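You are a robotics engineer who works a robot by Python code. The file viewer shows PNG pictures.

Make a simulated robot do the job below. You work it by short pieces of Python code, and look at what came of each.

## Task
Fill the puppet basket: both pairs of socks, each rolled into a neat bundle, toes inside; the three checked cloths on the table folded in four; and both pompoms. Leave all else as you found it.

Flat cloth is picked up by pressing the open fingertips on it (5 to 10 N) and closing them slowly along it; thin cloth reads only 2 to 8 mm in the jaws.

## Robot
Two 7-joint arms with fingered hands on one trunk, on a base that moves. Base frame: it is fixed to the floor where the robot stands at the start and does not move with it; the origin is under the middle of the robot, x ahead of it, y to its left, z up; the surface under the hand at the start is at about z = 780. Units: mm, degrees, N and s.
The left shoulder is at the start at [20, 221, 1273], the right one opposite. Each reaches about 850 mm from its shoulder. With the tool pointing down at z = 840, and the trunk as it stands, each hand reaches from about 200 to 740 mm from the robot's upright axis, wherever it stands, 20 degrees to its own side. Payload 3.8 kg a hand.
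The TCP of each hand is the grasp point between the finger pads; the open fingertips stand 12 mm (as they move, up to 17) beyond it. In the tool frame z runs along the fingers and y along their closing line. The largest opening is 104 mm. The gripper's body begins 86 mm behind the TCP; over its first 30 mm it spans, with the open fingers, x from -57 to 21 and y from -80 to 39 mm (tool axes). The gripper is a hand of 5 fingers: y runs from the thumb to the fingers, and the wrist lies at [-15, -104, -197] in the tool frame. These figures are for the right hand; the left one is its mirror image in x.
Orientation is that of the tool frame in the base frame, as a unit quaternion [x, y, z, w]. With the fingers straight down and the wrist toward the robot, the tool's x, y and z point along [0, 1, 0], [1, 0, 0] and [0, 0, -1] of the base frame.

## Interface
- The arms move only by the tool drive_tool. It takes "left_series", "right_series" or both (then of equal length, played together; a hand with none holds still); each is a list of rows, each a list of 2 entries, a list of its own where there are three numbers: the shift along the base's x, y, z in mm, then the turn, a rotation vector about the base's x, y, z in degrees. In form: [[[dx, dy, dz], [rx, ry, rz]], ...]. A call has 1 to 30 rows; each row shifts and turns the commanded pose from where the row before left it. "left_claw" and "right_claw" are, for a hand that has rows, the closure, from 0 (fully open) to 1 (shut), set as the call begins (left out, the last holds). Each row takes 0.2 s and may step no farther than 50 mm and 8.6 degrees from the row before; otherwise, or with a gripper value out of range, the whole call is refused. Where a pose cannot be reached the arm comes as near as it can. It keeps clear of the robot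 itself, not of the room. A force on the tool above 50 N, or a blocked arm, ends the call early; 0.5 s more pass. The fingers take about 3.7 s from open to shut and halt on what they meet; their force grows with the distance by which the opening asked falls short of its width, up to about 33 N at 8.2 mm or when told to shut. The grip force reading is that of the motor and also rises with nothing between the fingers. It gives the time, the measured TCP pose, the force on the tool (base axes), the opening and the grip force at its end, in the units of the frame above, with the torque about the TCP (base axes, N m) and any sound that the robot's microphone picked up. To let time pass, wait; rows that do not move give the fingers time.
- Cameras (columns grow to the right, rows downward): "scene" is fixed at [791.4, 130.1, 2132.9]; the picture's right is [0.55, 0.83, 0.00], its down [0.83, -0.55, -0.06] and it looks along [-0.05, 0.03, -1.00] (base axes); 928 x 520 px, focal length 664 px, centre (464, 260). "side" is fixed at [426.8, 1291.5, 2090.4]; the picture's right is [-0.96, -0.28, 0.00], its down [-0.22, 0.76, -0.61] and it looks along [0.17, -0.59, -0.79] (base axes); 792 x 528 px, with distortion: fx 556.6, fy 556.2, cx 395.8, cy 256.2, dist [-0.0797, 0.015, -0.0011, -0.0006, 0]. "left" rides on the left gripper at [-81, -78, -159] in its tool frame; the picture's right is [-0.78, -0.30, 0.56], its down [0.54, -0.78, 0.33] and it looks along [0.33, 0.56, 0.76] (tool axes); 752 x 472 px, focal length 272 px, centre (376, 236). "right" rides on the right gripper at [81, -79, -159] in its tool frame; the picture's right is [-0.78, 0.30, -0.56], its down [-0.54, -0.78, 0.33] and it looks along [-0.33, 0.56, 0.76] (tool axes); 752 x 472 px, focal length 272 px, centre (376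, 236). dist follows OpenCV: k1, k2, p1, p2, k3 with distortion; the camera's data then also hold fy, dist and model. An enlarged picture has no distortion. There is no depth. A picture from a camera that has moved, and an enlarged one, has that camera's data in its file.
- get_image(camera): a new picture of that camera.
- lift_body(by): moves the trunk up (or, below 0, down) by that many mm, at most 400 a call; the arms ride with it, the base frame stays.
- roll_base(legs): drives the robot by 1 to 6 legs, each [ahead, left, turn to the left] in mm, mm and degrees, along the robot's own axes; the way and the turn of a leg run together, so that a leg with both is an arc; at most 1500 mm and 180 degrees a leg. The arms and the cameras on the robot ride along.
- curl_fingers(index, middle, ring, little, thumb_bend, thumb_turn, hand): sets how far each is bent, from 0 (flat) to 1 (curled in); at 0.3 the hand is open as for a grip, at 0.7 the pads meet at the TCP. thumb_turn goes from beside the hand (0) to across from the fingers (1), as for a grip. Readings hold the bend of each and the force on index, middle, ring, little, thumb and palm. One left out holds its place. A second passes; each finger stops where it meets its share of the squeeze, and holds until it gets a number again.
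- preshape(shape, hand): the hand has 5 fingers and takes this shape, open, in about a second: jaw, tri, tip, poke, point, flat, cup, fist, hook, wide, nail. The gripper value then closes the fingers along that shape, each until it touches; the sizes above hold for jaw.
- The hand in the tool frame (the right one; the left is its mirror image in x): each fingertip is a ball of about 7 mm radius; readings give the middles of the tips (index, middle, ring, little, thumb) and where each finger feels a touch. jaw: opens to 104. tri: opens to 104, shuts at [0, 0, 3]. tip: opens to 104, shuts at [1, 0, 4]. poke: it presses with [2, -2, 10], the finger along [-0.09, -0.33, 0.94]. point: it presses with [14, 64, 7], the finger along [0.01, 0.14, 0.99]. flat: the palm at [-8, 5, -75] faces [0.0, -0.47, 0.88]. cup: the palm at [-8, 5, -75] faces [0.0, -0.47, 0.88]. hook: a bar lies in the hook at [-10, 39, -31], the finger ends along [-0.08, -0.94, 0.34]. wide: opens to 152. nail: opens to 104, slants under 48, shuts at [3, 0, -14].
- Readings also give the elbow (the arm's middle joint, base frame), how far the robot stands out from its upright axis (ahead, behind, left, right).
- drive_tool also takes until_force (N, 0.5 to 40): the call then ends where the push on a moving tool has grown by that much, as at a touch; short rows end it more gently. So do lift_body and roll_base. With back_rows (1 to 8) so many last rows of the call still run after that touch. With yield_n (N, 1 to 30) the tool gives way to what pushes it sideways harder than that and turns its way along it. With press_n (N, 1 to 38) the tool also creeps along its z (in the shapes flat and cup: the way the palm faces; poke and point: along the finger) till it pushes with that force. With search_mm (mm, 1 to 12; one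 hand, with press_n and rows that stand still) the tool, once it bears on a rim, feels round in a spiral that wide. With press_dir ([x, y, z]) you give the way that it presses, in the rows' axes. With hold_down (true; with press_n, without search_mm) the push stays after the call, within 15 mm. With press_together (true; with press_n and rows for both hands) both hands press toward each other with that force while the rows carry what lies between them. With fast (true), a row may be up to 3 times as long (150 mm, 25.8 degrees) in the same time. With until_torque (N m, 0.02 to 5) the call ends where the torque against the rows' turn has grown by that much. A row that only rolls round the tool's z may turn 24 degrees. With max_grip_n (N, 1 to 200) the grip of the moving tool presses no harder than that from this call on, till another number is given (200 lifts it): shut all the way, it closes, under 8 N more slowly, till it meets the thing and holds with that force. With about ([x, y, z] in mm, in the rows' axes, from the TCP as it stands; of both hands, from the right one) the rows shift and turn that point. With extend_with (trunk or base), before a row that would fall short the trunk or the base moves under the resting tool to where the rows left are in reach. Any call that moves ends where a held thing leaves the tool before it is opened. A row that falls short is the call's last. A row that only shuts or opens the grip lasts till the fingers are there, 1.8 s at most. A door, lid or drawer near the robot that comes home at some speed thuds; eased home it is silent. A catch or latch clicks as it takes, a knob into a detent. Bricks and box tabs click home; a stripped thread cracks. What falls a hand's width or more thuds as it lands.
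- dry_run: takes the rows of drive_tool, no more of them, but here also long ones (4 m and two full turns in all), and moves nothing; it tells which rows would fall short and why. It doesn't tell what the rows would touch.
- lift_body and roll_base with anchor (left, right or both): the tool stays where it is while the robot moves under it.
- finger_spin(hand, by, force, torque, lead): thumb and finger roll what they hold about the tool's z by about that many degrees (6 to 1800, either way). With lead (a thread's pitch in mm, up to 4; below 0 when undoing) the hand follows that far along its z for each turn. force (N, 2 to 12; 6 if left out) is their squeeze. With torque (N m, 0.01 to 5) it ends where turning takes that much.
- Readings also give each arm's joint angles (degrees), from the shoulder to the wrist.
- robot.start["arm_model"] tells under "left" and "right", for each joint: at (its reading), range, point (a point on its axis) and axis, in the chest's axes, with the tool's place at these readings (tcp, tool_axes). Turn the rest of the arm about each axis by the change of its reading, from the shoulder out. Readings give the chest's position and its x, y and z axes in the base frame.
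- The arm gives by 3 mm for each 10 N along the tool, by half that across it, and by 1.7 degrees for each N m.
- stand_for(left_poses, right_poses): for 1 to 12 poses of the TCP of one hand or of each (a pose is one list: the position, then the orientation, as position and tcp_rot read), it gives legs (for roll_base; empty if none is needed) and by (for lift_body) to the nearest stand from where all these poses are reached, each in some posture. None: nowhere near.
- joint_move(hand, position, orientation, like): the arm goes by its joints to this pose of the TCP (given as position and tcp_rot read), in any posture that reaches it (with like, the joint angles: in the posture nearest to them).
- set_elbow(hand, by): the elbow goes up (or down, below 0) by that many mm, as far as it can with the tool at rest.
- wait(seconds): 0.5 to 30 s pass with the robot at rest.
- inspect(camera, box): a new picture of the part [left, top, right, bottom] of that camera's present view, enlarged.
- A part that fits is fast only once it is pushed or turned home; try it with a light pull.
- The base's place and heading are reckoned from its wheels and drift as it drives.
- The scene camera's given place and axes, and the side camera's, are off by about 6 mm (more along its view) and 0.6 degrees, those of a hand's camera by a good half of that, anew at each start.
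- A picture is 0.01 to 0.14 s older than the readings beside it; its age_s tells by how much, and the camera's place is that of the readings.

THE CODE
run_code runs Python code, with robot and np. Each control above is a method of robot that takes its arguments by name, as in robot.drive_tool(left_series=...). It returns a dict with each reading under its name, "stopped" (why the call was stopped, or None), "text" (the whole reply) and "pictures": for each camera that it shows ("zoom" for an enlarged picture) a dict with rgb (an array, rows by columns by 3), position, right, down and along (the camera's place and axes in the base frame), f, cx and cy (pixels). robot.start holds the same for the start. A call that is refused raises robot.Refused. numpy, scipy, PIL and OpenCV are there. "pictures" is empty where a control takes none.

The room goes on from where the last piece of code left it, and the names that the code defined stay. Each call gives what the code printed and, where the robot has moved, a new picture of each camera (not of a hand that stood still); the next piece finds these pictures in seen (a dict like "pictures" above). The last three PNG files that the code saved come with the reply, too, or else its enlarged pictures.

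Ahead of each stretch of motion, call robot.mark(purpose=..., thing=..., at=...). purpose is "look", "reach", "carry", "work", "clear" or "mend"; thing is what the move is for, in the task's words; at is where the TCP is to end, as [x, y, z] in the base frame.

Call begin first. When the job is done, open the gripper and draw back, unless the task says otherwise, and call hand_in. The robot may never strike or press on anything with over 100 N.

Request:
begin()

```text
The code runs in /workdir/runs/start0.
time_s: 0.0
left_position: [593.0, 146.9, 932.5]
left_tcp_rot: [0.709, 0.705, 0.0, 0.0]
left_ft_force: [0.0, 0.0, 0.0]
left_wrist_torque: [0.0, 0.0, 0.0]
left_opening: 103.7
left_gripper_force: 0.1
left_shape: jaw
left_bend: [0.3, 0.3, 0.3, 0.3, 0.3, 0.97]
left_finger forces: [0.0, 0.0, 0.0, 0.0, 0.0, 0.0]
left_fingertips: [[-5.5, 57.9, 2.7], [10.8, 58.7, 5.1], [27.9, 60.3, 0.5], [42.9, 57.0, -18.7], [-0.2, -59.3, 1.9]]
left_joint angles: [33.3, 13.3, -23.4, 86.3, 10.3, -75.9, 22.2]
left_elbow: [191.9, 276.9, 1042.0]
right_position: [499.0, -266.1, 965.2]
right_tcp_rot: [0.708, 0.706, 0.003, 0.001]
right_ft_force: [0.0, 0.0, 0.0]
right_wrist_torque: [0.0, 0.0, 0.0]
right_opening: 103.7
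right_gripper_force: 0.1
right_shape: jaw
right_bend: [0.3, 0.3, 0.3, 0.3, 0.3, 0.97]
right_finger forces: [0.0, 0.0, 0.0, 0.1, 0.0, 0.0]
right_fingertips: [[5.8, 58.4, 3.3], [-11.0, 57.9, 4.9], [-28.3, 58.4, -0.4], [-42.5, 56.3, -19.0], [0.0, -59.7, 2.0]]
right_joint angles: [30.7, 59.3, -37.1, 112.7, -140.3, 67.1, -137.9]
right_elbow: [120.1, -462.9, 1140.2]
trunk travel left (down, up): [-345.0, 112.0]
robot x, y, heading: [-0.6, 0.1, -0.3]
stands out: [670.0, 320.0, 350.0, 540.0]
chest position: [-19.7, 0.0, 1274.0]
chest axes: [[0.9994, 0.0, -0.0345], [0.0, 1.0, 0.0001], [0.0345, -0.0001, 0.9994]]
at 0 s; pictures: scene, right, left, side
```

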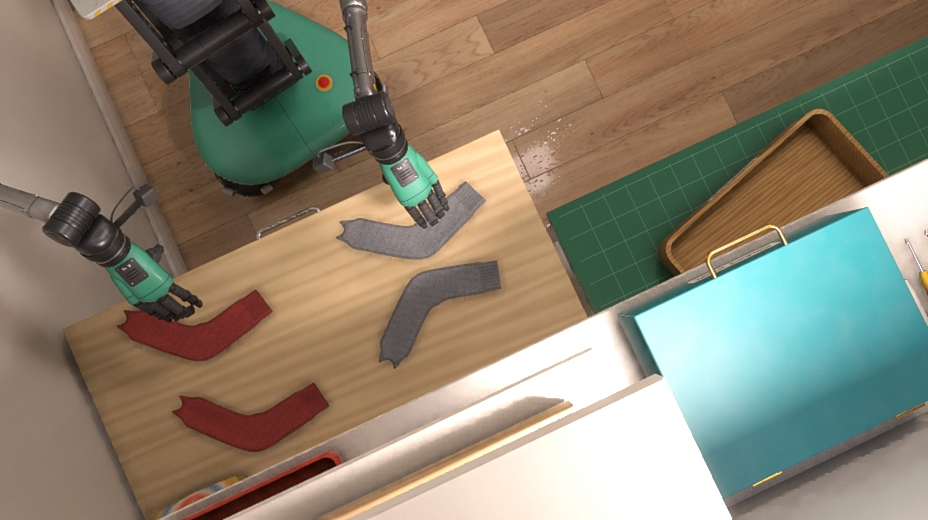

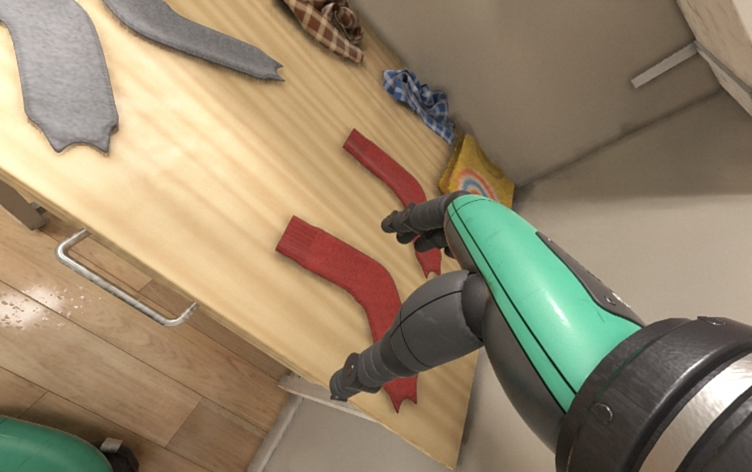

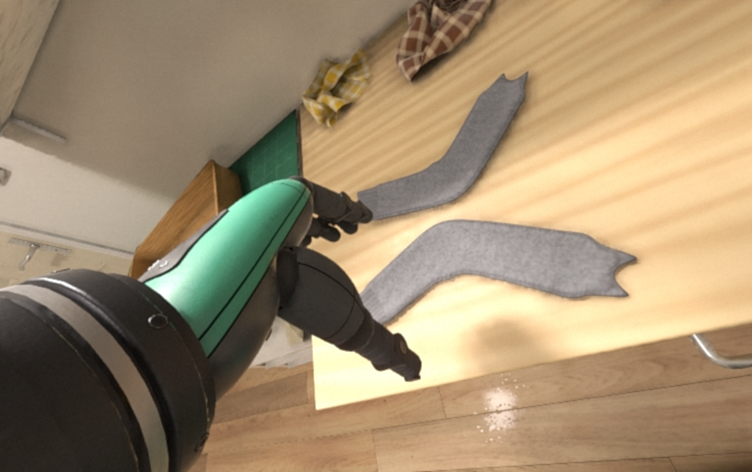

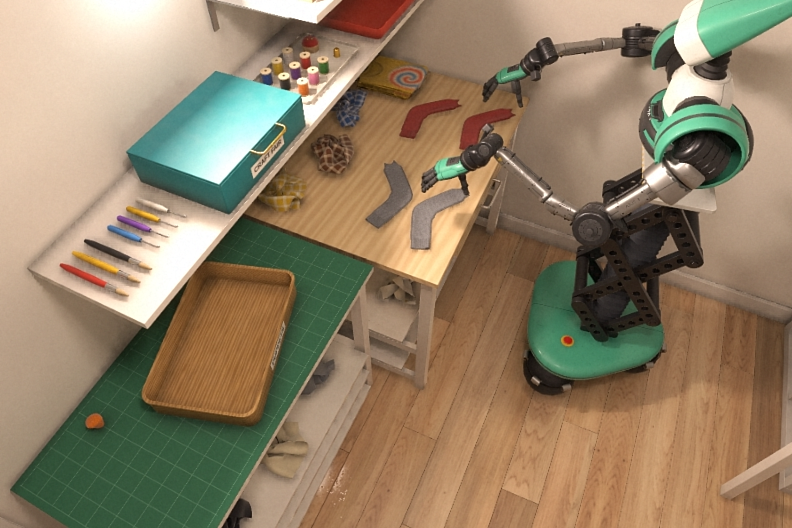

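```python
from PIL import Image
import os, json
print(robot.start.keys())
print(robot.start['text'] if 'text' in robot.start else '')
def save(p, name):
    Image.fromarray(np.asarray(p['rgb']).astype(np.uint8)).save(name)
r = robot.inspect(camera='side', box=[0,230,400,528]); save(r['pictures']['zoom'],'a1.png')
r = robot.inspect(camera='side', box=[230,40,530,260]); save(r['pictures']['zoom'],'a2.png')
r = robot.inspect(camera='side', box=[0,0,420,320]); save(r['pictures']['zoom'],'a3.png')
print({k:(v if k!='rgb' else np.shape(v)) for k,v in r['pictures']['zoom'].items()})
print(robot.start['arm_model'])
```

```text
dict_keys(['stopped', 'text', 'time_s', 'left_position', 'left_tcp_rot', 'left_ft_force', 'left_wrist_torque', 'left_opening', 'left_gripper_force', 'left_shape', 'left_bend', 'left_finger forces', 'left_fingertips', 'left_joint angles', 'left_elbow', 'right_position', 'right_tcp_rot', 'right_ft_force', 'right_wrist_torque', 'right_opening', 'right_gripper_force', 'right_shape', 'right_bend', 'right_finger forces', 'right_fingertips', 'right_joint angles', 'right_elbow', 'trunk travel left (down, up)', 'robot x, y, heading', 'stands out', 'chest position', 'chest axes', 'pictures', 'arm_model'])
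time_s: 0.0
left_position: [593.0, 146.9, 932.5]
left_tcp_rot: [0.709, 0.705, 0.0, 0.0]
left_ft_force: [0.0, 0.0, 0.0]
left_wrist_torque: [0.0, 0.0, 0.0]
left_opening: 103.7
left_gripper_force: 0.1
left_shape: jaw
left_bend: [0.3, 0.3, 0.3, 0.3, 0.3, 0.97]
left_finger forces: [0.0, 0.0, 0.0, 0.0, 0.0, 0.0]
left_fingertips: [[-5.5, 57.9, 2.7], [10.8, 58.7, 5.1], [27.9, 60.3, 0.5], [42.9, 57.0, -18.7], [-0.2, -59.3, 1.9]]
left_joint angles: [33.3, 13.3, -23.4, 86.3, 10.3, -75.9, 22.2]
left_elbow: [191.9, 276.9, 1042.0]
right_position: [499.0, -266.1, 965.2]
right_tcp_rot: [0.708, 0.706, 0.003, 0.001]
right_ft_force: [0.0, 0.0, 0.0]
right_wrist_torque: [0.0, 0.0, 0.0]
right_opening: 103.7
right_gripper_force: 0.1
right_shape: jaw
right_bend: [0.3, 0.3, 0.3, 0.3, 0.3, 0.97]
right_finger forces: [0.0, 0.0, 0.0, 0.1, 0.0, 0.0]
right_fingertips: [[5.8, 58.4, 3.3], [-11.0, 57.9, 4.9], [-28.3, 58.4, -0.4], [-42.5, 56.3, -19.0], [0.0, -59.7, 2.0]]
right_joint angles: [30.7, 59.3, -37.1, 112.7, -140.3, 67.1, -137.9]
right_elbow: [120.1, -462.9, 1140.2]
trunk travel left (down, up): [-345.0, 112.0]
robot x, y, heading: [-0.6, 0.1, -0.3]
stands out: [670.0, 320.0, 350.0, 540.0]
chest position: [-19.7, 0.0, 1274.0]
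chest axes: [[0.9994, 0.0, -0.0345], [0.0, 1.0, 0.0001], [0.0345, -0.0001, 0.9994]]
{'position': array([ 426.8, 1291.5, 2090.4]), 'right': array([-0.9613, -0.2754,  0.    ]), 'down': array([-0.2171,  0.758 , -0.615 ]), 'along': array([ 0.1694, -0.5912, -0.7885]), 'f': 865.5, 'cx': 688.0, 'cy': 419.7, 'age_s': 0.119, 'rgb': (524, 792, 3)}
{'left': {'at': [33.33, 13.28, -23.41, 86.33, 10.34, -75.9, 22.17], 'range': [[-66.0, 170.0], [-23.0, 147.0], [-147.0, 147.0], [2.0, 144.0], [-164.0, 164.0], [-115.0, 115.0], [-172.0, 172.0]], 'point': [[39.7, 152.1, 0.2], [39.7, 221.2, 0.2], [86.6, 241.3, -71.0], [220.1, 276.8, -224.5], [323.5, 245.4, -210.0], [512.9, 162.6, -126.3], [547.5, 162.4, -169.0]], 'axis': [[0.0, -1.0, 0.0001], [0.8354, 0.0, 0.5497], [-0.535, -0.2297, 0.8131], [-0.216, -0.8932, -0.3944], [-0.8494, 0.3711, -0.3752], [-0.2989, -0.9243, -0.2374], [-0.6288, 0.0036, 0.7776]], 'slides': [False, False, False, False, False, False, False], 'tcp': [624.0, 147.0, -319.8], 'tool_axes': [[0.006, 1.0, 0.0002], [0.9994, -0.006, 0.0342], [0.0342, 0.0, -0.9994]]}, 'right': {'at': [30.65, 59.32, -37.06, 112.7, -140.34, 67.1, -137.85], 'range': [[-66.0, 170.0], [-23.0, 147.0], [-147.0, 147.0], [2.0, 144.0], [-164.0, 164.0], [-115.0, 115.0], [-172.0, 172.0]], 'point': [[39.7, -152.0, 0.3], [39.7, -221.0, 0.3], [62.5, -296.4, -38.2], [143.9, -463.1, -129.0], [243.3, -418.5, -127.4], [416.6, -281.2, -97.7], [451.4, -281.2, -140.2]], 'axis': [[0.0, -1.0, 0.0001], [-0.8602, 0.0, -0.51], [0.2602, -0.8601, -0.4388], [0.1683, -0.4071, 0.8977], [0.7767, 0.6155, 0.1335], [-0.5169, 0.7441, -0.4232], [0.6337, 0.0002, -0.7736]], 'slides': [False, False, False, False, False, False, False], 'tcp': [528.9, -266.0, -290.5], 'tool_axes': [[0.003, 1.0, 0.0027], [0.9992, -0.0031, 0.0405], [0.0405,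 0.0026, -0.9992]]}}
at 0 s; pictures: a1.png, a2.png, a3.png
```

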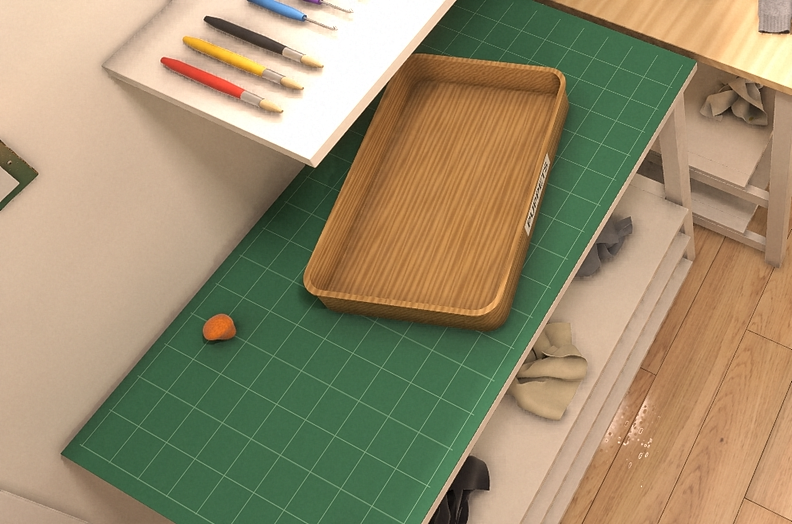

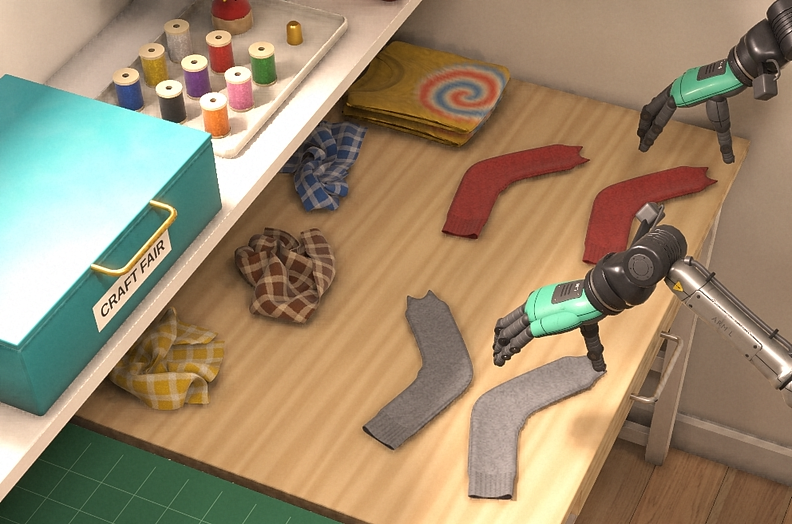

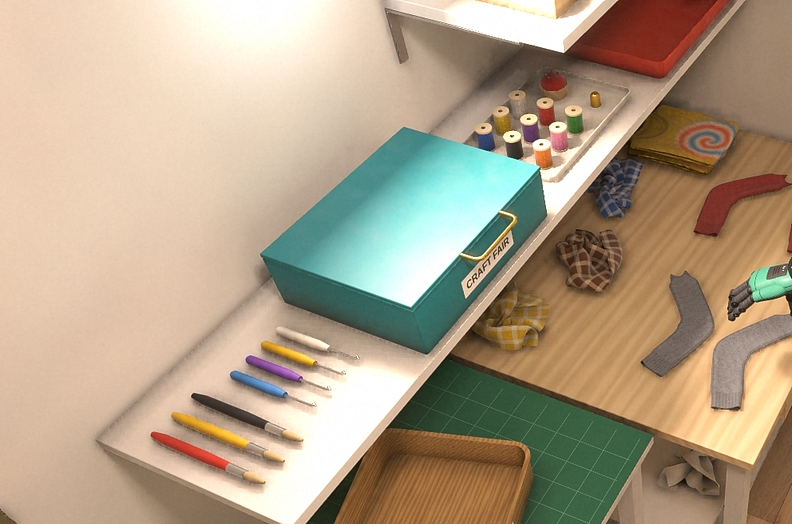

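```python
r = robot.inspect(camera='left', box=[130,0,530,250]); save(r['pictures']['zoom'],'a1.png')
r = robot.inspect(camera='right', box=[250,0,560,220]); save(r['pictures']['zoom'],'a2.png')
r = robot.inspect(camera='scene', box=[528,0,928,330]); save(r['pictures']['zoom'],'a3.png')
```

```text
at 0 s; pictures: a1.png, a2.png, a3.png
```

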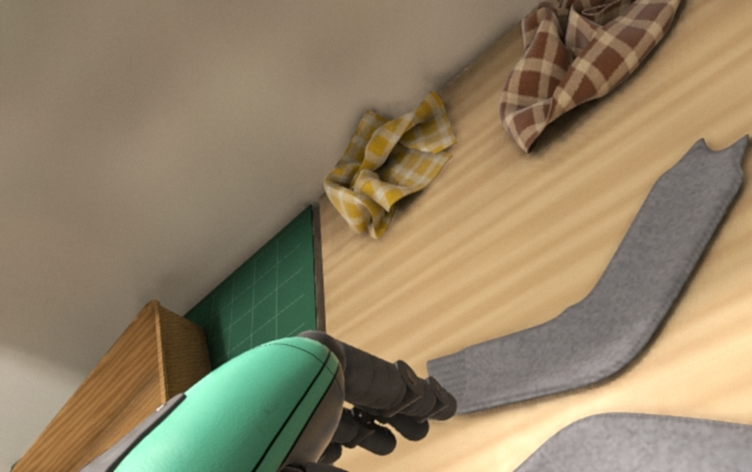

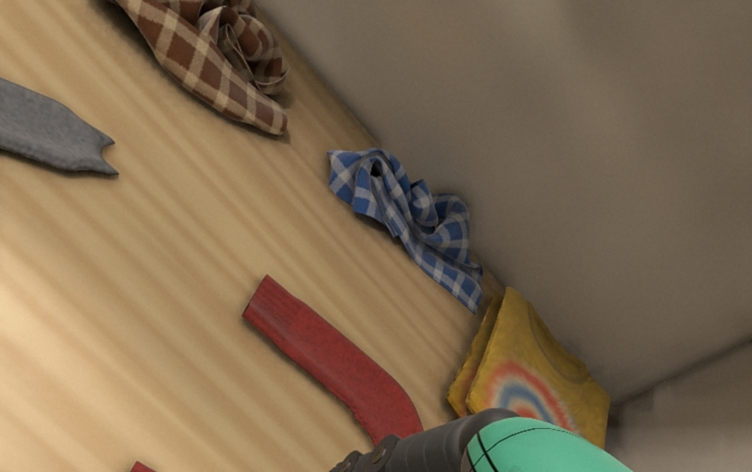

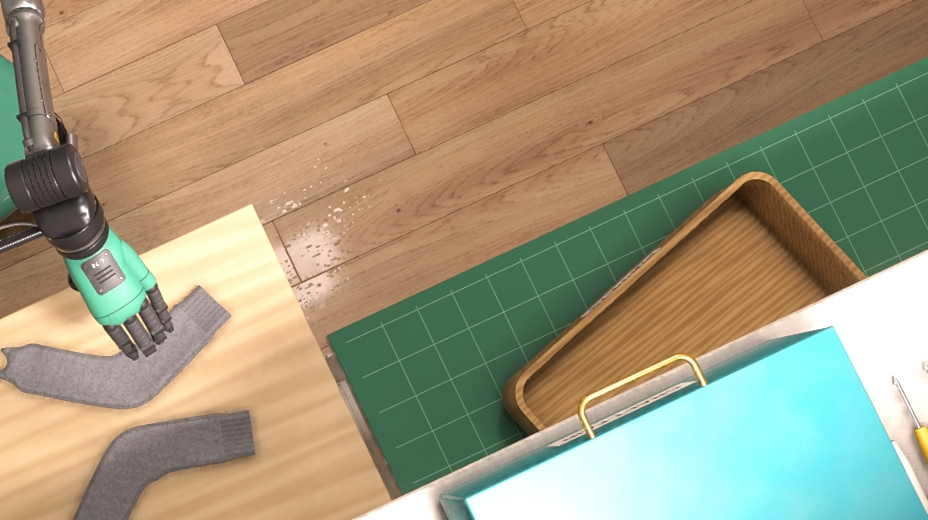

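```python
import cv2
from scipy.spatial.transform import Rotation as Rot
S0 = robot.start['pictures']
for k,p in S0.items():
    print(k, {a:(b if a!='rgb' else np.shape(b)) for a,b in p.items()})
def camR(p): return np.array([p['right'],p['down'],p['along']],float)
def proj(p, P):
    P=np.asarray(P,float); sh=P.shape[:-1]; P=P.reshape(-1,3)
    c=(P-np.array(p['position']))@camR(p).T
    z=np.where(c[:,2]>1e-3,c[:,2],np.nan)
    x=c[:,0]/z; y=c[:,1]/z
    if 'dist' in p and p['dist'] is not None:
        k1,k2,p1,p2,k3=p['dist']; r2=x*x+y*y
        rad=1+k1*r2+k2*r2*r2+k3*r2**3
        x,y=x*rad+2*p1*x*y+p2*(r2+2*x*x), y*rad+p1*(r2+2*y*y)+2*p2*x*y
    fy=p.get('fy',p['f'])
    return np.stack([p['f']*x+p['cx'],fy*y+p['cy']],-1).reshape(sh+(2,))
def ray(p,u,v):
    fy=p.get('fy',p['f'])
    if 'dist' in p and p['dist'] is not None:
        K=np.array([[p['f'],0,p['cx']],[0,fy,p['cy']],[0,0,1]])
        x,y=cv2.undistortPoints(np.array([[[u,v]]],float),K,np.array(p['dist'],float))[0,0]
    else:
        x=(u-p['cx'])/p['f']; y=(v-p['cy'])/fy
    d=camR(p).T@np.array([x,y,1.0]); return np.array(p['position'],float), d/np.linalg.norm(d)
def onz(p,u,v,z=780):
    o,d=ray(p,u,v); return o+d*(z-o[2])/d[2]
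def tri(*obs):
    A=np.zeros((3,3)); b=np.zeros(3); L=[]
    for p,u,v in obs:
        o,d=ray(p,u,v); M=np.eye(3)-np.outer(d,d); A+=M; b+=M@o; L.append((o,M))
    X=np.linalg.solve(A,b)
    return X.round(1), [round(float(np.linalg.norm(M@(X-o))),1) for o,M in L]
def top(p, xr, yr, z=780, s=1.0, grid=50, name=None):
    # picture: up = +x, left = +y
    xs=np.arange(xr[1],xr[0],-1/s); ys=np.arange(yr[1],yr[0],-1/s)
    X,Y=np.meshgrid(xs,ys,indexing='ij')
    uv=proj(p,np.stack([X,Y,np.full_like(X,z)],-1))
    uv=np.nan_to_num(uv,nan=-1e4)
    im=cv2.remap(np.asarray(p['rgb']).astype(np.uint8),uv[...,0].astype(np.float32),uv[...,1].astype(np.float32),cv2.INTER_CUBIC)
    im=np.ascontiguousarray(im)
    if grid:
        ov=im.copy()
        for x in range(int(np.ceil(xr[0]/grid))*grid,int(xr[1])+1,grid):
            r=int(round((xr[1]-x)*s)); cv2.line(ov,(0,r),(im.shape[1],r),(0,255,255),1)
        for y in range(int(np.ceil(yr[0]/grid))*grid,int(yr[1])+1,grid):
            c=int(round((yr[1]-y)*s)); cv2.line(ov,(c,0),(c,im.shape[0]),(0,255,255),1)
        im=cv2.addWeighted(ov,0.3,im,0.7,0)
        for x in range(int(np.ceil(xr[0]/grid))*grid,int(xr[1])+1,grid):
            r=int(round((xr[1]-x)*s)); cv2.putText(im,str(x),(2,r-2),cv2.FONT_HERSHEY_SIMPLEX,0.38,(0,0,255),1,cv2.LINE_AA)
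        for y in range(int(np.ceil(yr[0]/grid))*grid,int(yr[1])+1,grid):
            c=int(round((yr[1]-y)*s)); cv2.putText(im,str(y),(c-12,12),cv2.FONT_HERSHEY_SIMPLEX,0.38,(0,0,255),1,cv2.LINE_AA)
    if name: Image.fromarray(im).save(name)
    return im
top(S0['scene'],(300,1300),(-650,1350),s=0.7,grid=100,name='a1.png')
top(S0['side'],(300,1400),(-650,1550),s=0.65,grid=100,name='a2.png')
sc,sd=S0['scene'],S0['side']
print('table corner',tri((sc,499,130),(sd,437,287)))
print('green corner',tri((sc,547,213),(sd,374,266)))
print('basket',tri((sc,822,110),(sd,259,415)))
print('handle',tri((sc,709,254),(sd,284,126)))
print('box top corner',tri((sc,634,316),(sd,301,93)))
print('box top corner2',tri((sc,868,209),(sd,222,183)))
```

```text
scene {'position': array([ 791.4,  130.1, 2132.9]), 'right': array([0.5517, 0.834 , 0.    ]), 'down': array([ 0.8327, -0.5508, -0.0559]), 'along': array([-0.0467,  0.0309, -0.9984]), 'f': 663.5, 'cx': 464.0, 'cy': 260.0, 'age_s': 0.118, 'rgb': (520, 928, 3)}
right {'position': array([ 418.9, -185.9, 1123.9]), 'right': array([ 0.2911, -0.7785,  0.5561]), 'down': array([-0.7767, -0.5316, -0.3377]), 'along': array([ 0.5584, -0.3337, -0.7594]), 'f': 271.8, 'cx': 376.0, 'cy': 236.0, 'age_s': 0.112, 'rgb': (472, 752, 3)}
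left {'position': array([ 513.9,   66.4, 1091.4]), 'right': array([-0.3015, -0.7743, -0.5565]), 'down': array([-0.7742,  0.5394, -0.3311]), 'along': array([ 0.5565,  0.331 , -0.762 ]), 'f': 271.8, 'cx': 376.0, 'cy': 236.0, 'age_s': 0.104, 'rgb': (472, 752, 3)}
side {'position': array([ 426.8, 1291.5, 2090.4]), 'right': array([-0.9613, -0.2754,  0.    ]), 'down': array([-0.2171,  0.758 , -0.615 ]), 'along': array([ 0.1694, -0.5912, -0.7885]), 'f': 556.6, 'cx': 395.8, 'cy': 256.2, 'fy': 556.2, 'dist': array([-0.0797,  0.015 , -0.0011, -0.0006,  0.    ]), 'model': 'radial', 'age_s': 0.119, 'rgb': (528, 792, 3)}
table corner (array([554.2, 382.8, 783.7]), [10.1, 10.1])
green corner (array([749.5, 367.7, 791.5]), [7.9, 7.9])
basket (array([868.7, 907.2, 865. ]), [3.6, 3.6])
handle (array([ 924. ,  419.1, 1304.4]), [8.8, 8.8])
box top corner (array([ 934.9,  296.4, 1304.7]), [7.7, 7.7])
box top corner2 (array([ 982.2,  617. , 1302.2]), [2.7, 2.7])
at 0 s; pictures: a1.png, a2.png
```

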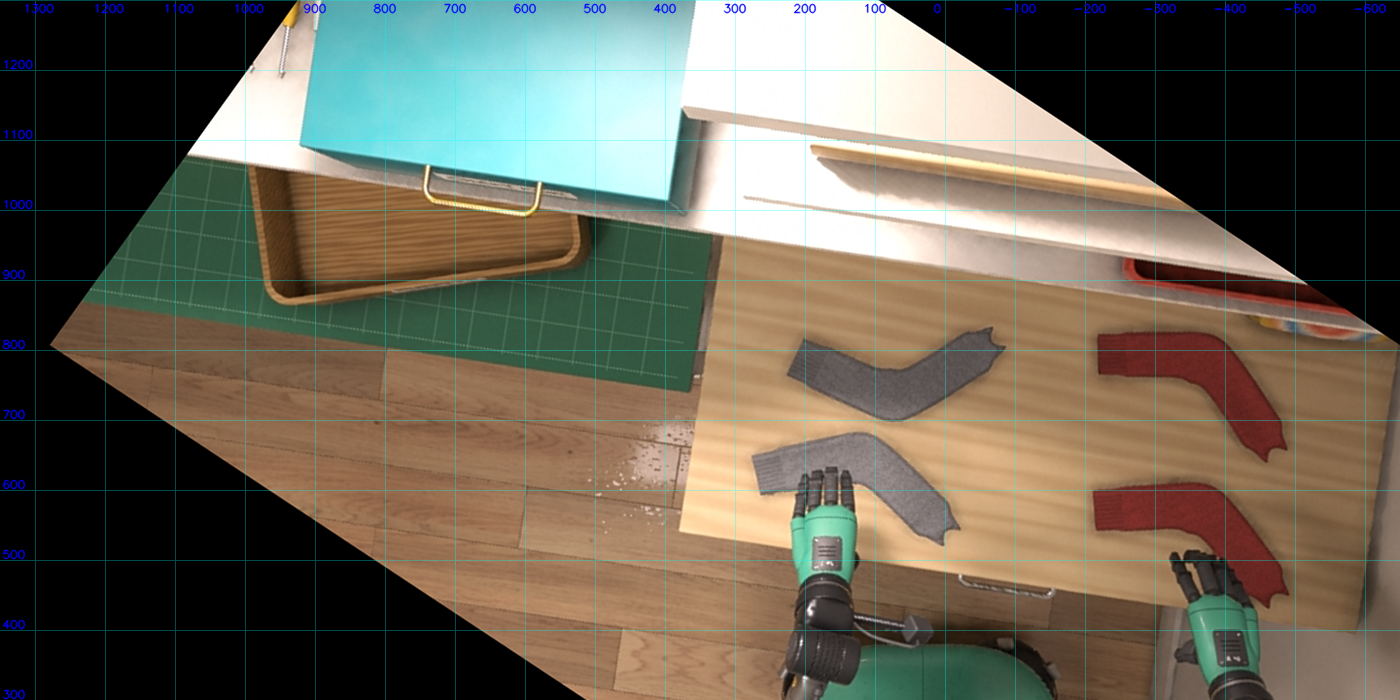

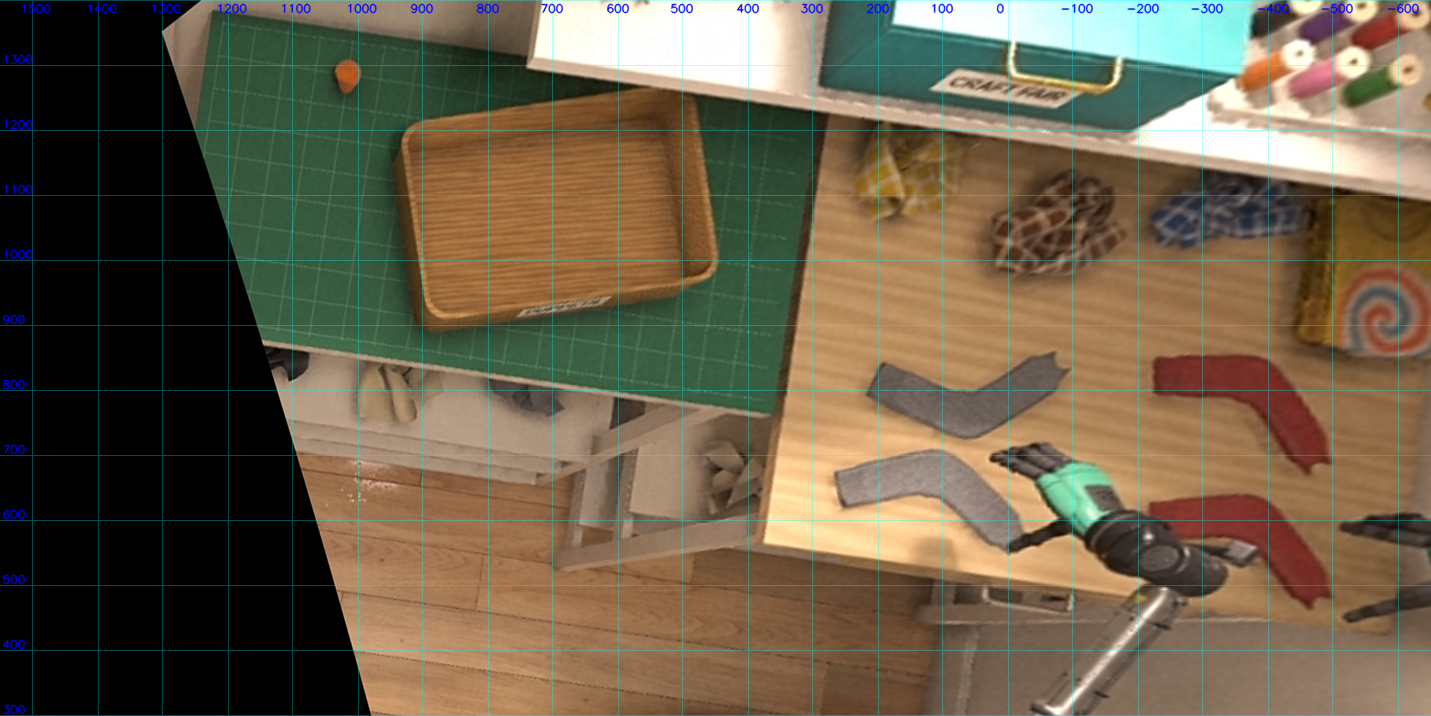

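```python
import time
top(S0['left'],(450,1300),(-300,500),s=1.2,grid=50,name='a1.png')
top(S0['right'],(350,1200),(-700,200),s=1.2,grid=50,name='a2.png')
r = robot.inspect(camera='scene', box=[50,100,600,480]); Z=r['pictures']['zoom']
top(Z,(350,1000),(-650,400),s=1.3,grid=50,name='a3.png')
```

```text
at 0 s; pictures: a1.png, a2.png, a3.png
```

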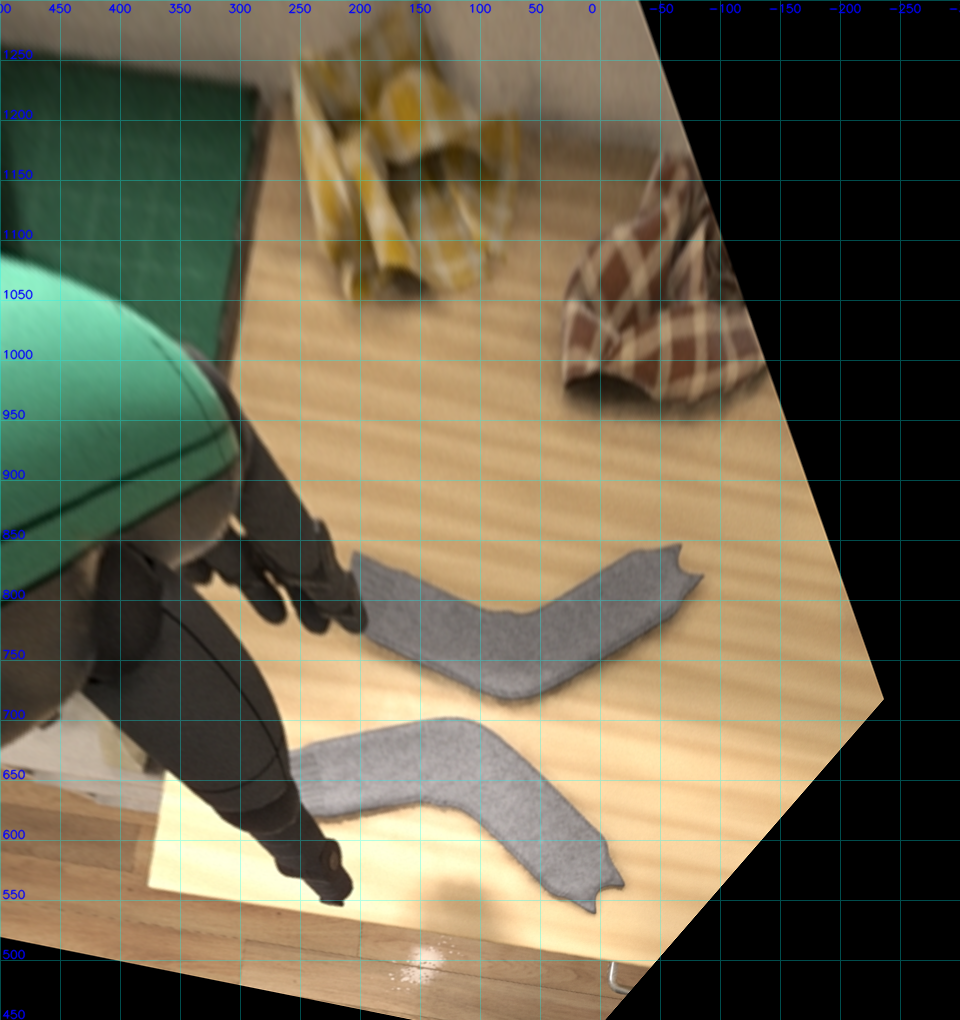

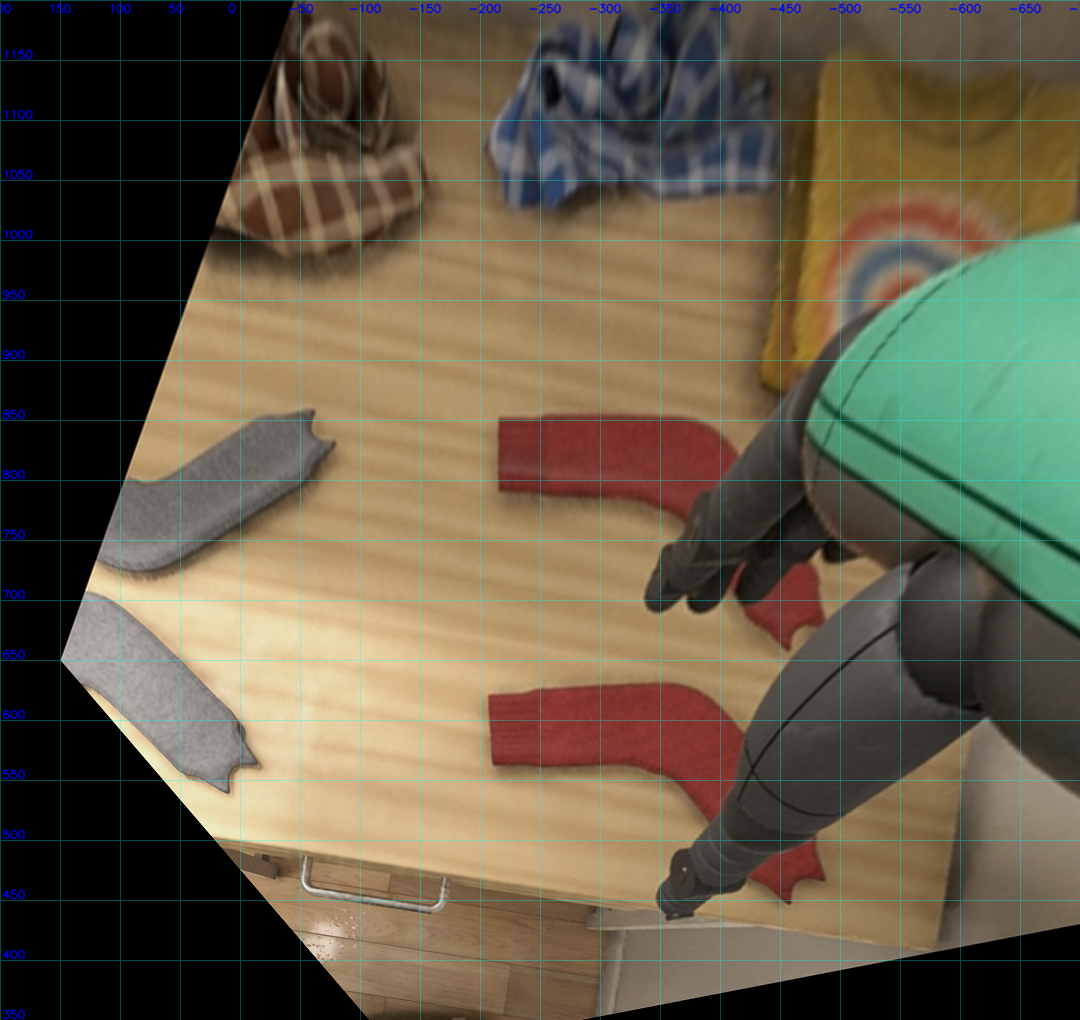

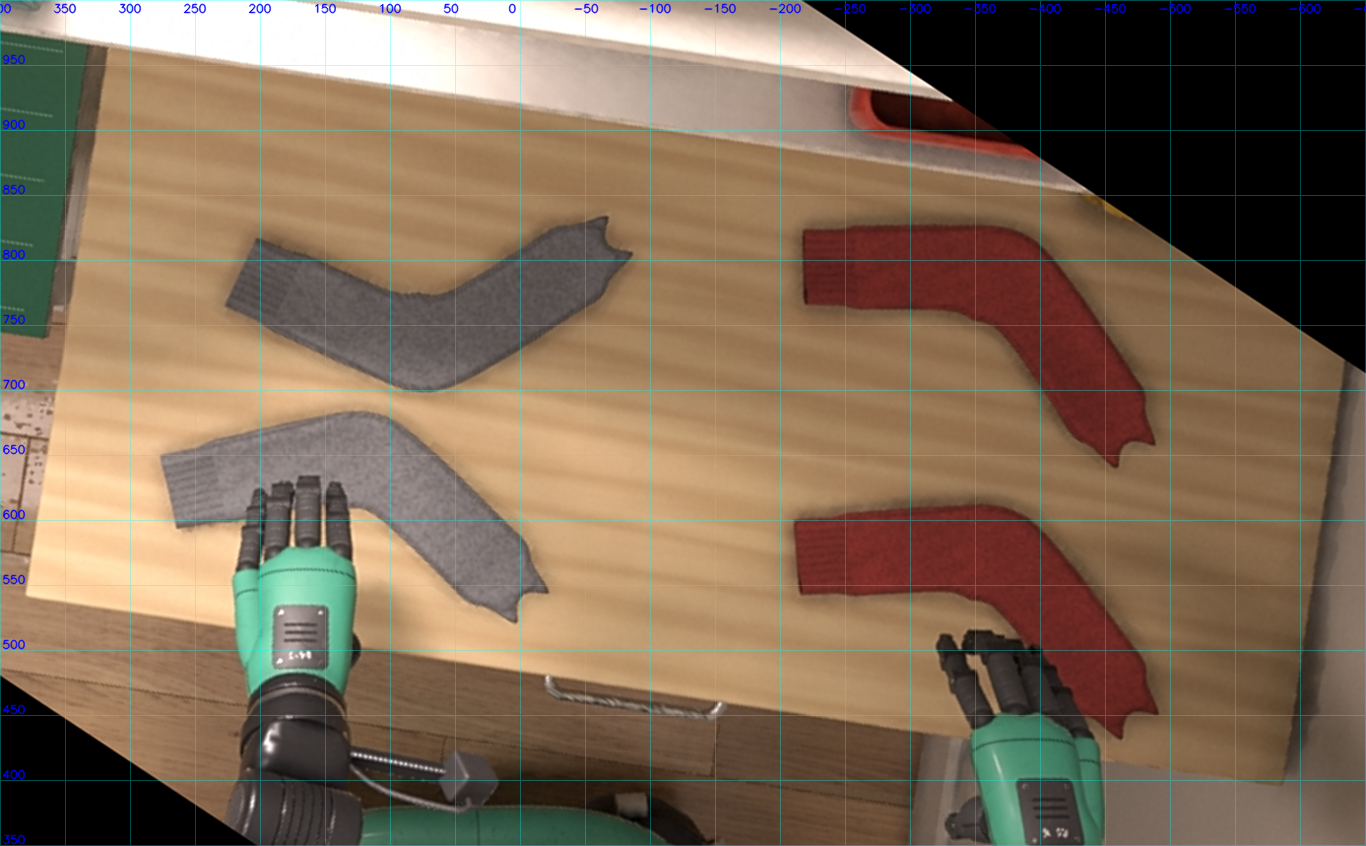

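```python
def tool(r,h):
    return np.array(r[h+'_position'],float), Rot.from_quat(r[h+'_tcp_rot'])
def tips(r,h):
    p,R=tool(r,h); return p+R.apply(np.array(r[h+'_fingertips'],float))
def zoom(cam,box):
    return robot.inspect(camera=cam,box=[int(b) for b in box])['pictures']['zoom']
def draw(p,pts,name=None,col=(0,255,0),rad=3):
    im=np.ascontiguousarray(np.asarray(p['rgb']).astype(np.uint8)).copy()
    for i,q in enumerate(proj(p,np.array(pts,float))):
        if np.all(np.isfinite(q)):
            cv2.circle(im,(int(round(q[0])),int(round(q[1]))),rad,col,1,cv2.LINE_AA)
    if name: Image.fromarray(im).save(name)
    return im
st=robot.start
T=np.vstack([tips(st,'left'),tips(st,'right')]); print(T.round(1))
Zs1=zoom('side',[395,135,545,235]); draw(Zs1,T,'a1.png')
Zs2=zoom('side',[390,55,555,165]); draw(Zs2,T,'a2.png')
Zc1=zoom('scene',[320,120,520,260]); draw(Zc1,T,'a3.png')
for u,v in [(135,160),(75,25),(170,245)]: print('wall foot',onz(sc,u,v,0).round())
```

```text
[[ 650.9  141.1  929.8]
 [ 651.8  157.4  927.4]
 [ 653.5  174.5  932. ]
 [ 650.2  189.5  951.2]
 [ 533.7  147.   930.6]
 [ 557.4 -260.5  962.2]
 [ 556.9 -277.3  960.6]
 [ 557.3 -294.6  965.8]
 [ 555.1 -308.8  984.4]
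 [ 439.3 -265.9  962.9]]
wall foot [-169. -515.    0.]
wall foot [-658. -443.    0.]
wall foot [ 128. -568.    0.]
at 0 s; pictures: a1.png, a2.png, a3.png
```

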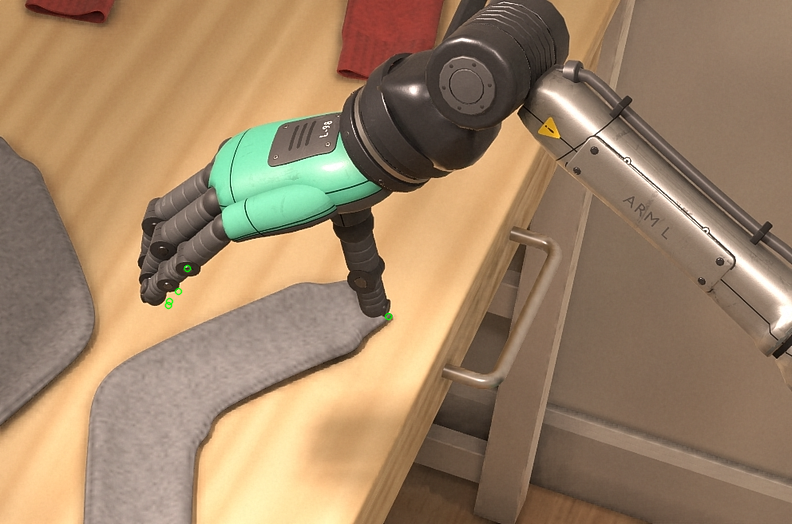

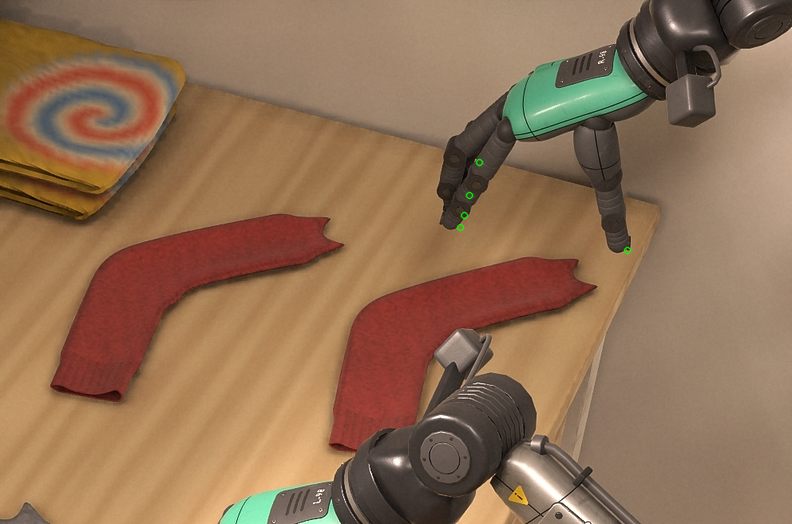

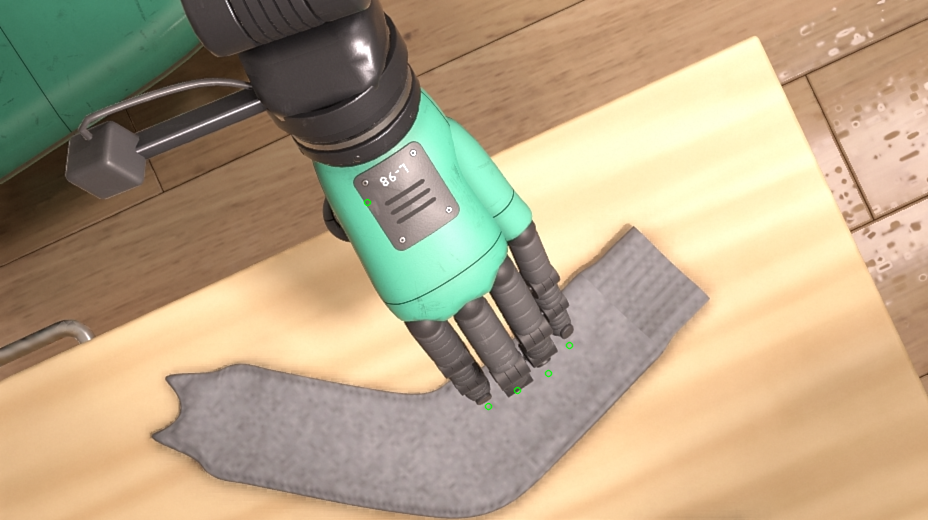

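```python
from scipy.optimize import least_squares
def m2px(p,col,row,x1,y1,s,z=780): return proj(p,np.array([x1-row/s,y1-col/s,z]))
obs=[] # (cam, picture, point name, u, v, sigma in px)
def add(cam,p,name,uv,sg): obs.append((cam,p,name,float(uv[0]),float(uv[1]),sg))
for n,(c,r_) in dict(gnA=(549,591),gnB=(516,623),gfA=(608,216),gfB=(633,254),gfc=(257,239),rfc1=(803,230),rfc2=(805,303),rnc1=(794,521),rnc2=(800,594),rfA=(1116,467),rfB=(1155,444),rnA=(1121,739),rnB=(1158,713),tl=(27,596),tr=(1282,784)).items():
    add('scene',Z,n,m2px(Z,c,r_,1000,400,1.3),1.0)
for n,(c,r_) in dict(gnA=(625,885),gnB=(595,913),gfA=(681,544),gfB=(704,576),gfc=(353,551),tl=(148,886)).items():
    add('left',S0['left'],n,m2px(S0['left'],c,r_,1300,500,1.2),1.0)
for n,(c,r_) in dict(gnA=(262,766),gnB=(229,794),gfA=(314,409),gfB=(336,443),rfc1=(499,417),rfc2=(499,491),rnc1=(488,696),rnc2=(493,765),rfA=(789,652),rfB=(825,623),rnA=(789,904),rnB=(826,880),tr=(937,950)).items():
    add('right',S0['right'],n,m2px(S0['right'],c,r_,1200,200,1.2),1.0)
for n,uv in dict(rfB=(331,218),rfA=(344,245),rnB=(578,259),rnA=(597,287),tr=(659,207),rfc1=(51,386),rfc2=(121,400),Rth=(618,243),Rix=(450,219)).items(): add('side',Zs2,n,uv,1.5)
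for n,uv in dict(Lth=(376,307),Lmi=(152,295)).items(): add('side',Zs1,n,uv,2.5)
for n,uv in dict(tl=(756,36),gnB=(165,377),gnA=(151,436),Lli=(563,330),Lix=(480,393)).items(): add('scene',Zc1,n,uv,2.5)
add('side',sd,'tl',(437,287),1.0); add('side',sd,'gc',(374,266),1.0); add('scene',sc,'gc',(547,213),1.0)
known={'Lth':T[4],'Lmi':T[1],'Lix':T[0],'Lli':T[3],'Rth':T[9],'Rix':T[5]}
names=sorted({o[2] for o in obs}); cams=['scene','side','left','right']
def corr(p,c):
    # c: rotation vector (deg) and shift (mm), both in the camera's own axes
    R=camR(p); q=dict(p); Rn=Rot.from_rotvec(np.radians(c[:3])).as_matrix()@R
    q['right'],q['down'],q['along']=Rn; q['position']=np.array(p['position'],float)+R.T@c[3:]
    return q
P0=[]
for n in names:
    if n in known: P0.append(known[n])
    else:
        o=[o for o in obs if o[2]==n][0]; P0.append(onz(o[1],o[3],o[4]))
def res(x):
    C=x[:24].reshape(4,6); P=x[24:].reshape(-1,3); out=[]
    for cam,p,n,u,v,sg in obs:
        out+=list((proj(corr(p,C[cams.index(cam)]),P[names.index(n)])-[u,v])/sg)
    for i in range(4):
        k=1 if i<2 else 0.6
        out+=list(C[i,:3]/(0.6*k))+list(C[i,3:]/(np.array([5,5,9])*k))
    for i,n in enumerate(names):
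        if n in known: out+=list((P[i]-known[n])/2.5)
        elif n in('tl','tr','gc'): out.append((P[i,2]-780)/2)
        else: out.append((P[i,2]-784)/3)
    return np.array(out)
sol=least_squares(res,np.r_[np.zeros(24),np.ravel(P0)],loss='soft_l1')
CC=dict(zip(cams,sol.x[:24].reshape(4,6)))
print({k:v.round(2) for k,v in CC.items()}); PT=dict(zip(names,sol.x[24:].reshape(-1,3)))
for n in names: print(n,PT[n].round(1), (PT[n]-known[n]).round(1) if n in known else '')
print(np.abs(res(sol.x)[:2*len(obs)]).max(), res(sol.x)[:2*len(obs)].std())
scC,sdC=corr(sc,CC['scene']),corr(sd,CC['side'])
print('basket',tri((scC,822,110),(sdC,259,415)))
print('box top corner',tri((scC,634,316),(sdC,301,93)))
print('box top corner2',tri((scC,868,209),(sdC,222,183)))
```

```text
{'scene': array([ 0.36, -0.31,  0.08, -1.8 ,  0.57,  9.9 ]), 'side': array([ 0.16, -0.31,  0.02,  0.32, -1.68,  4.95]), 'left': array([ 0.16, -0.07,  0.37, -0.2 ,  3.29, -4.27]), 'right': array([ 0.24,  0.31,  0.44, -0.09,  0.42,  4.64])}
Lix [653.2 140.9 929.6] [ 2.3 -0.1 -0.2]
Lli [652.2 190.2 951.1] [ 2.   0.7 -0.1]
Lmi [655.3 162.9 924.8] [ 3.5  5.6 -2.6]
Lth [532.8 146.  931.5] [-0.9 -1.   0.9]
Rix [ 555.6 -261.2  963.2] [-1.8 -0.8  0.9]
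Rth [ 437.4 -266.5  963.6] [-1.9 -0.6  0.8]
gc [751.2 364.5 780.3] 
gfA [843.3 -65.8 783.1] 
gfB [814.5 -84.4 784.6] 
gfc [826.2 202.1 788. ] 
gnA [558.1 -21.7 780.2] 
gnB [534.4   3.7 782.3] 
rfA [ 652.7 -452.5  782.5] 
rfB [ 670.6 -480.4  785.2] 
rfc1 [ 833.6 -213.9  786.1] 
rfc2 [ 778.  -215.2  784.4] 
rnA [ 446.9 -454.8  783.3] 
rnB [ 466.7 -483.   785. ] 
rnc1 [ 612.6 -206.9  785.3] 
rnc2 [ 557.3 -211.4  785.2] 
tl [554.6 377.8 779.4] 
tr [ 411.4 -579.5  779.6] 
1.8263811782786092 0.46228238423829215
basket (array([870.5, 904. , 856.7]), [10.9, 10.9])
box top corner (array([ 934.5,  293.2, 1298.7]), [1.7, 1.7])
box top corner2 (array([ 982.2,  612.8, 1296.3]), [2.4, 2.4])
at 0 s; pictures: none, as the robot has not moved
```

```python
TH=np.radians(-8.5); O_=np.array([483.0,-101.0,0]); RT=Rot.from_rotvec([0,0,TH])
def B(p): return O_+RT.apply(np.asarray(p,float))      # table -> base
def W(p): return RT.inv().apply(np.asarray(p,float)-O_)  # base -> table
def toW(p):
    q=dict(p); q['position']=W(p['position'])
    for k in('right','down','along'): q[k]=RT.inv().apply(np.array(p[k],float))
    return q
scW,sdW=toW(scC),toW(sdC)
def line3(p1,a,b,p2,c,d):
    o1,d1=ray(p1,*a); _,d2=ray(p1,*b); n=np.cross(d1,d2); out=[]
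    for q in (c,d):
        o,dd=ray(p2,*q); out.append((o+dd*((o1-o)@n)/(dd@n)).round())
    return out
print('shelf front',line3(scW,(300,453),(888,177),sdW,(146,321),(395,33)))
print('upper shelf',line3(scW,(420,480),(661,376),sdW,(316,17),(335,3)))
print('shelf back-left corner', onz(sdW,28,268,1210).round())
print('base outline',[onz(scW,u,v,230).round()[:2].tolist() for u,v in [(192,110),(200,155),(225,178),(265,183),(310,165),(350,130),(350,60),(320,20),(275,3)]])
print('wheel',onz(scW,235,195,80).round(), 'robot',W([0,0,0]).round())
print('handle',tri((scW,258,236),(sdW,490,188)),tri((scW,317,209),(sdW,486,207)))
D0=Rot.from_matrix(np.array([[0,1,0],[1,0,0],[0,0,-1.]]).T)
def ori(yaw=0,pitch=0,roll=0):
    # table axes. yaw: heading of thumb->fingers line; pitch>0: fingers lean to point ahead; roll>0: fingers lean to point left
    return Rot.from_euler('z',yaw,degrees=True)*Rot.from_euler('y',-pitch,degrees=True)*Rot.from_euler('x',roll,degrees=True)*D0
def pose7(p,R): return [float(a) for a in np.r_[B(p),(RT*R).as_quat()]]
for nm,h,p,R in [('brown','right',[520,90,800],ori(0,0)),('brown t','right',[520,90,800],ori(0,30)),('blue t','right',[590,-120,800],ori(0,30)),('yellow t','left',[560,350,800],ori(0,30)),('basket','left',[450,900,830],ori(0,0)),('pompom','left',[625,1225,800],ori(0,30)),('red far toe','right',[250,-320,785],ori(0,0))]:
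    r=robot.stand_for(**{h+'_poses':[pose7(p,R)]}); print(nm, r['text'] if r else None)
top(sdW,(-100,800),(-550,1500),s=0.7,grid=100,name='a1.png');
```

```text
shelf front [array([ 374., 1074., 1211.]), array([ 378.,  -51., 1187.])]
upper shelf [array([ 441.,  278., 1389.]), array([ 439.,  185., 1380.])]
shelf back-left corner [ 680. 1079. 1210.]
base outline [[-534.0, -207.0], [-404.0, -239.0], [-313.0, -201.0], [-252.0, -103.0], [-245.0, 35.0], [-289.0, 182.0], [-476.0, 266.0], [-620.0, 236.0], [-721.0, 138.0]]
wheel [-298. -232.   80.] robot [-493.   28.    0.]
handle (array([-10.2, -65. , 679.9]), [19.6, 19.6]) (array([-18.8,  71.6, 712.4]), [2.6, 2.6])
brown legs: [[300.0, 0.0, 0.0]]
by: -300.0
brown t legs: [[225.0, 0.0, 0.0]]
by: -300.0
blue t legs: [[300.0, 0.0, 0.0]]
by: -300.0
yellow t legs: [[300.0, 0.0, 0.0]]
by: -300.0
basket legs: [[300.0, 525.0, 0.0], [0.0, 0.0, -15.0]]
by: -300.0
pompom legs: [[450.0, 750.0, 0.0], [0.0, 0.0, -15.0]]
by: -300.0
red far toe legs: [[75.0, 0.0, 0.0]]
by: -200.0
at 0 s; pictures: scene, side, a1.png
```

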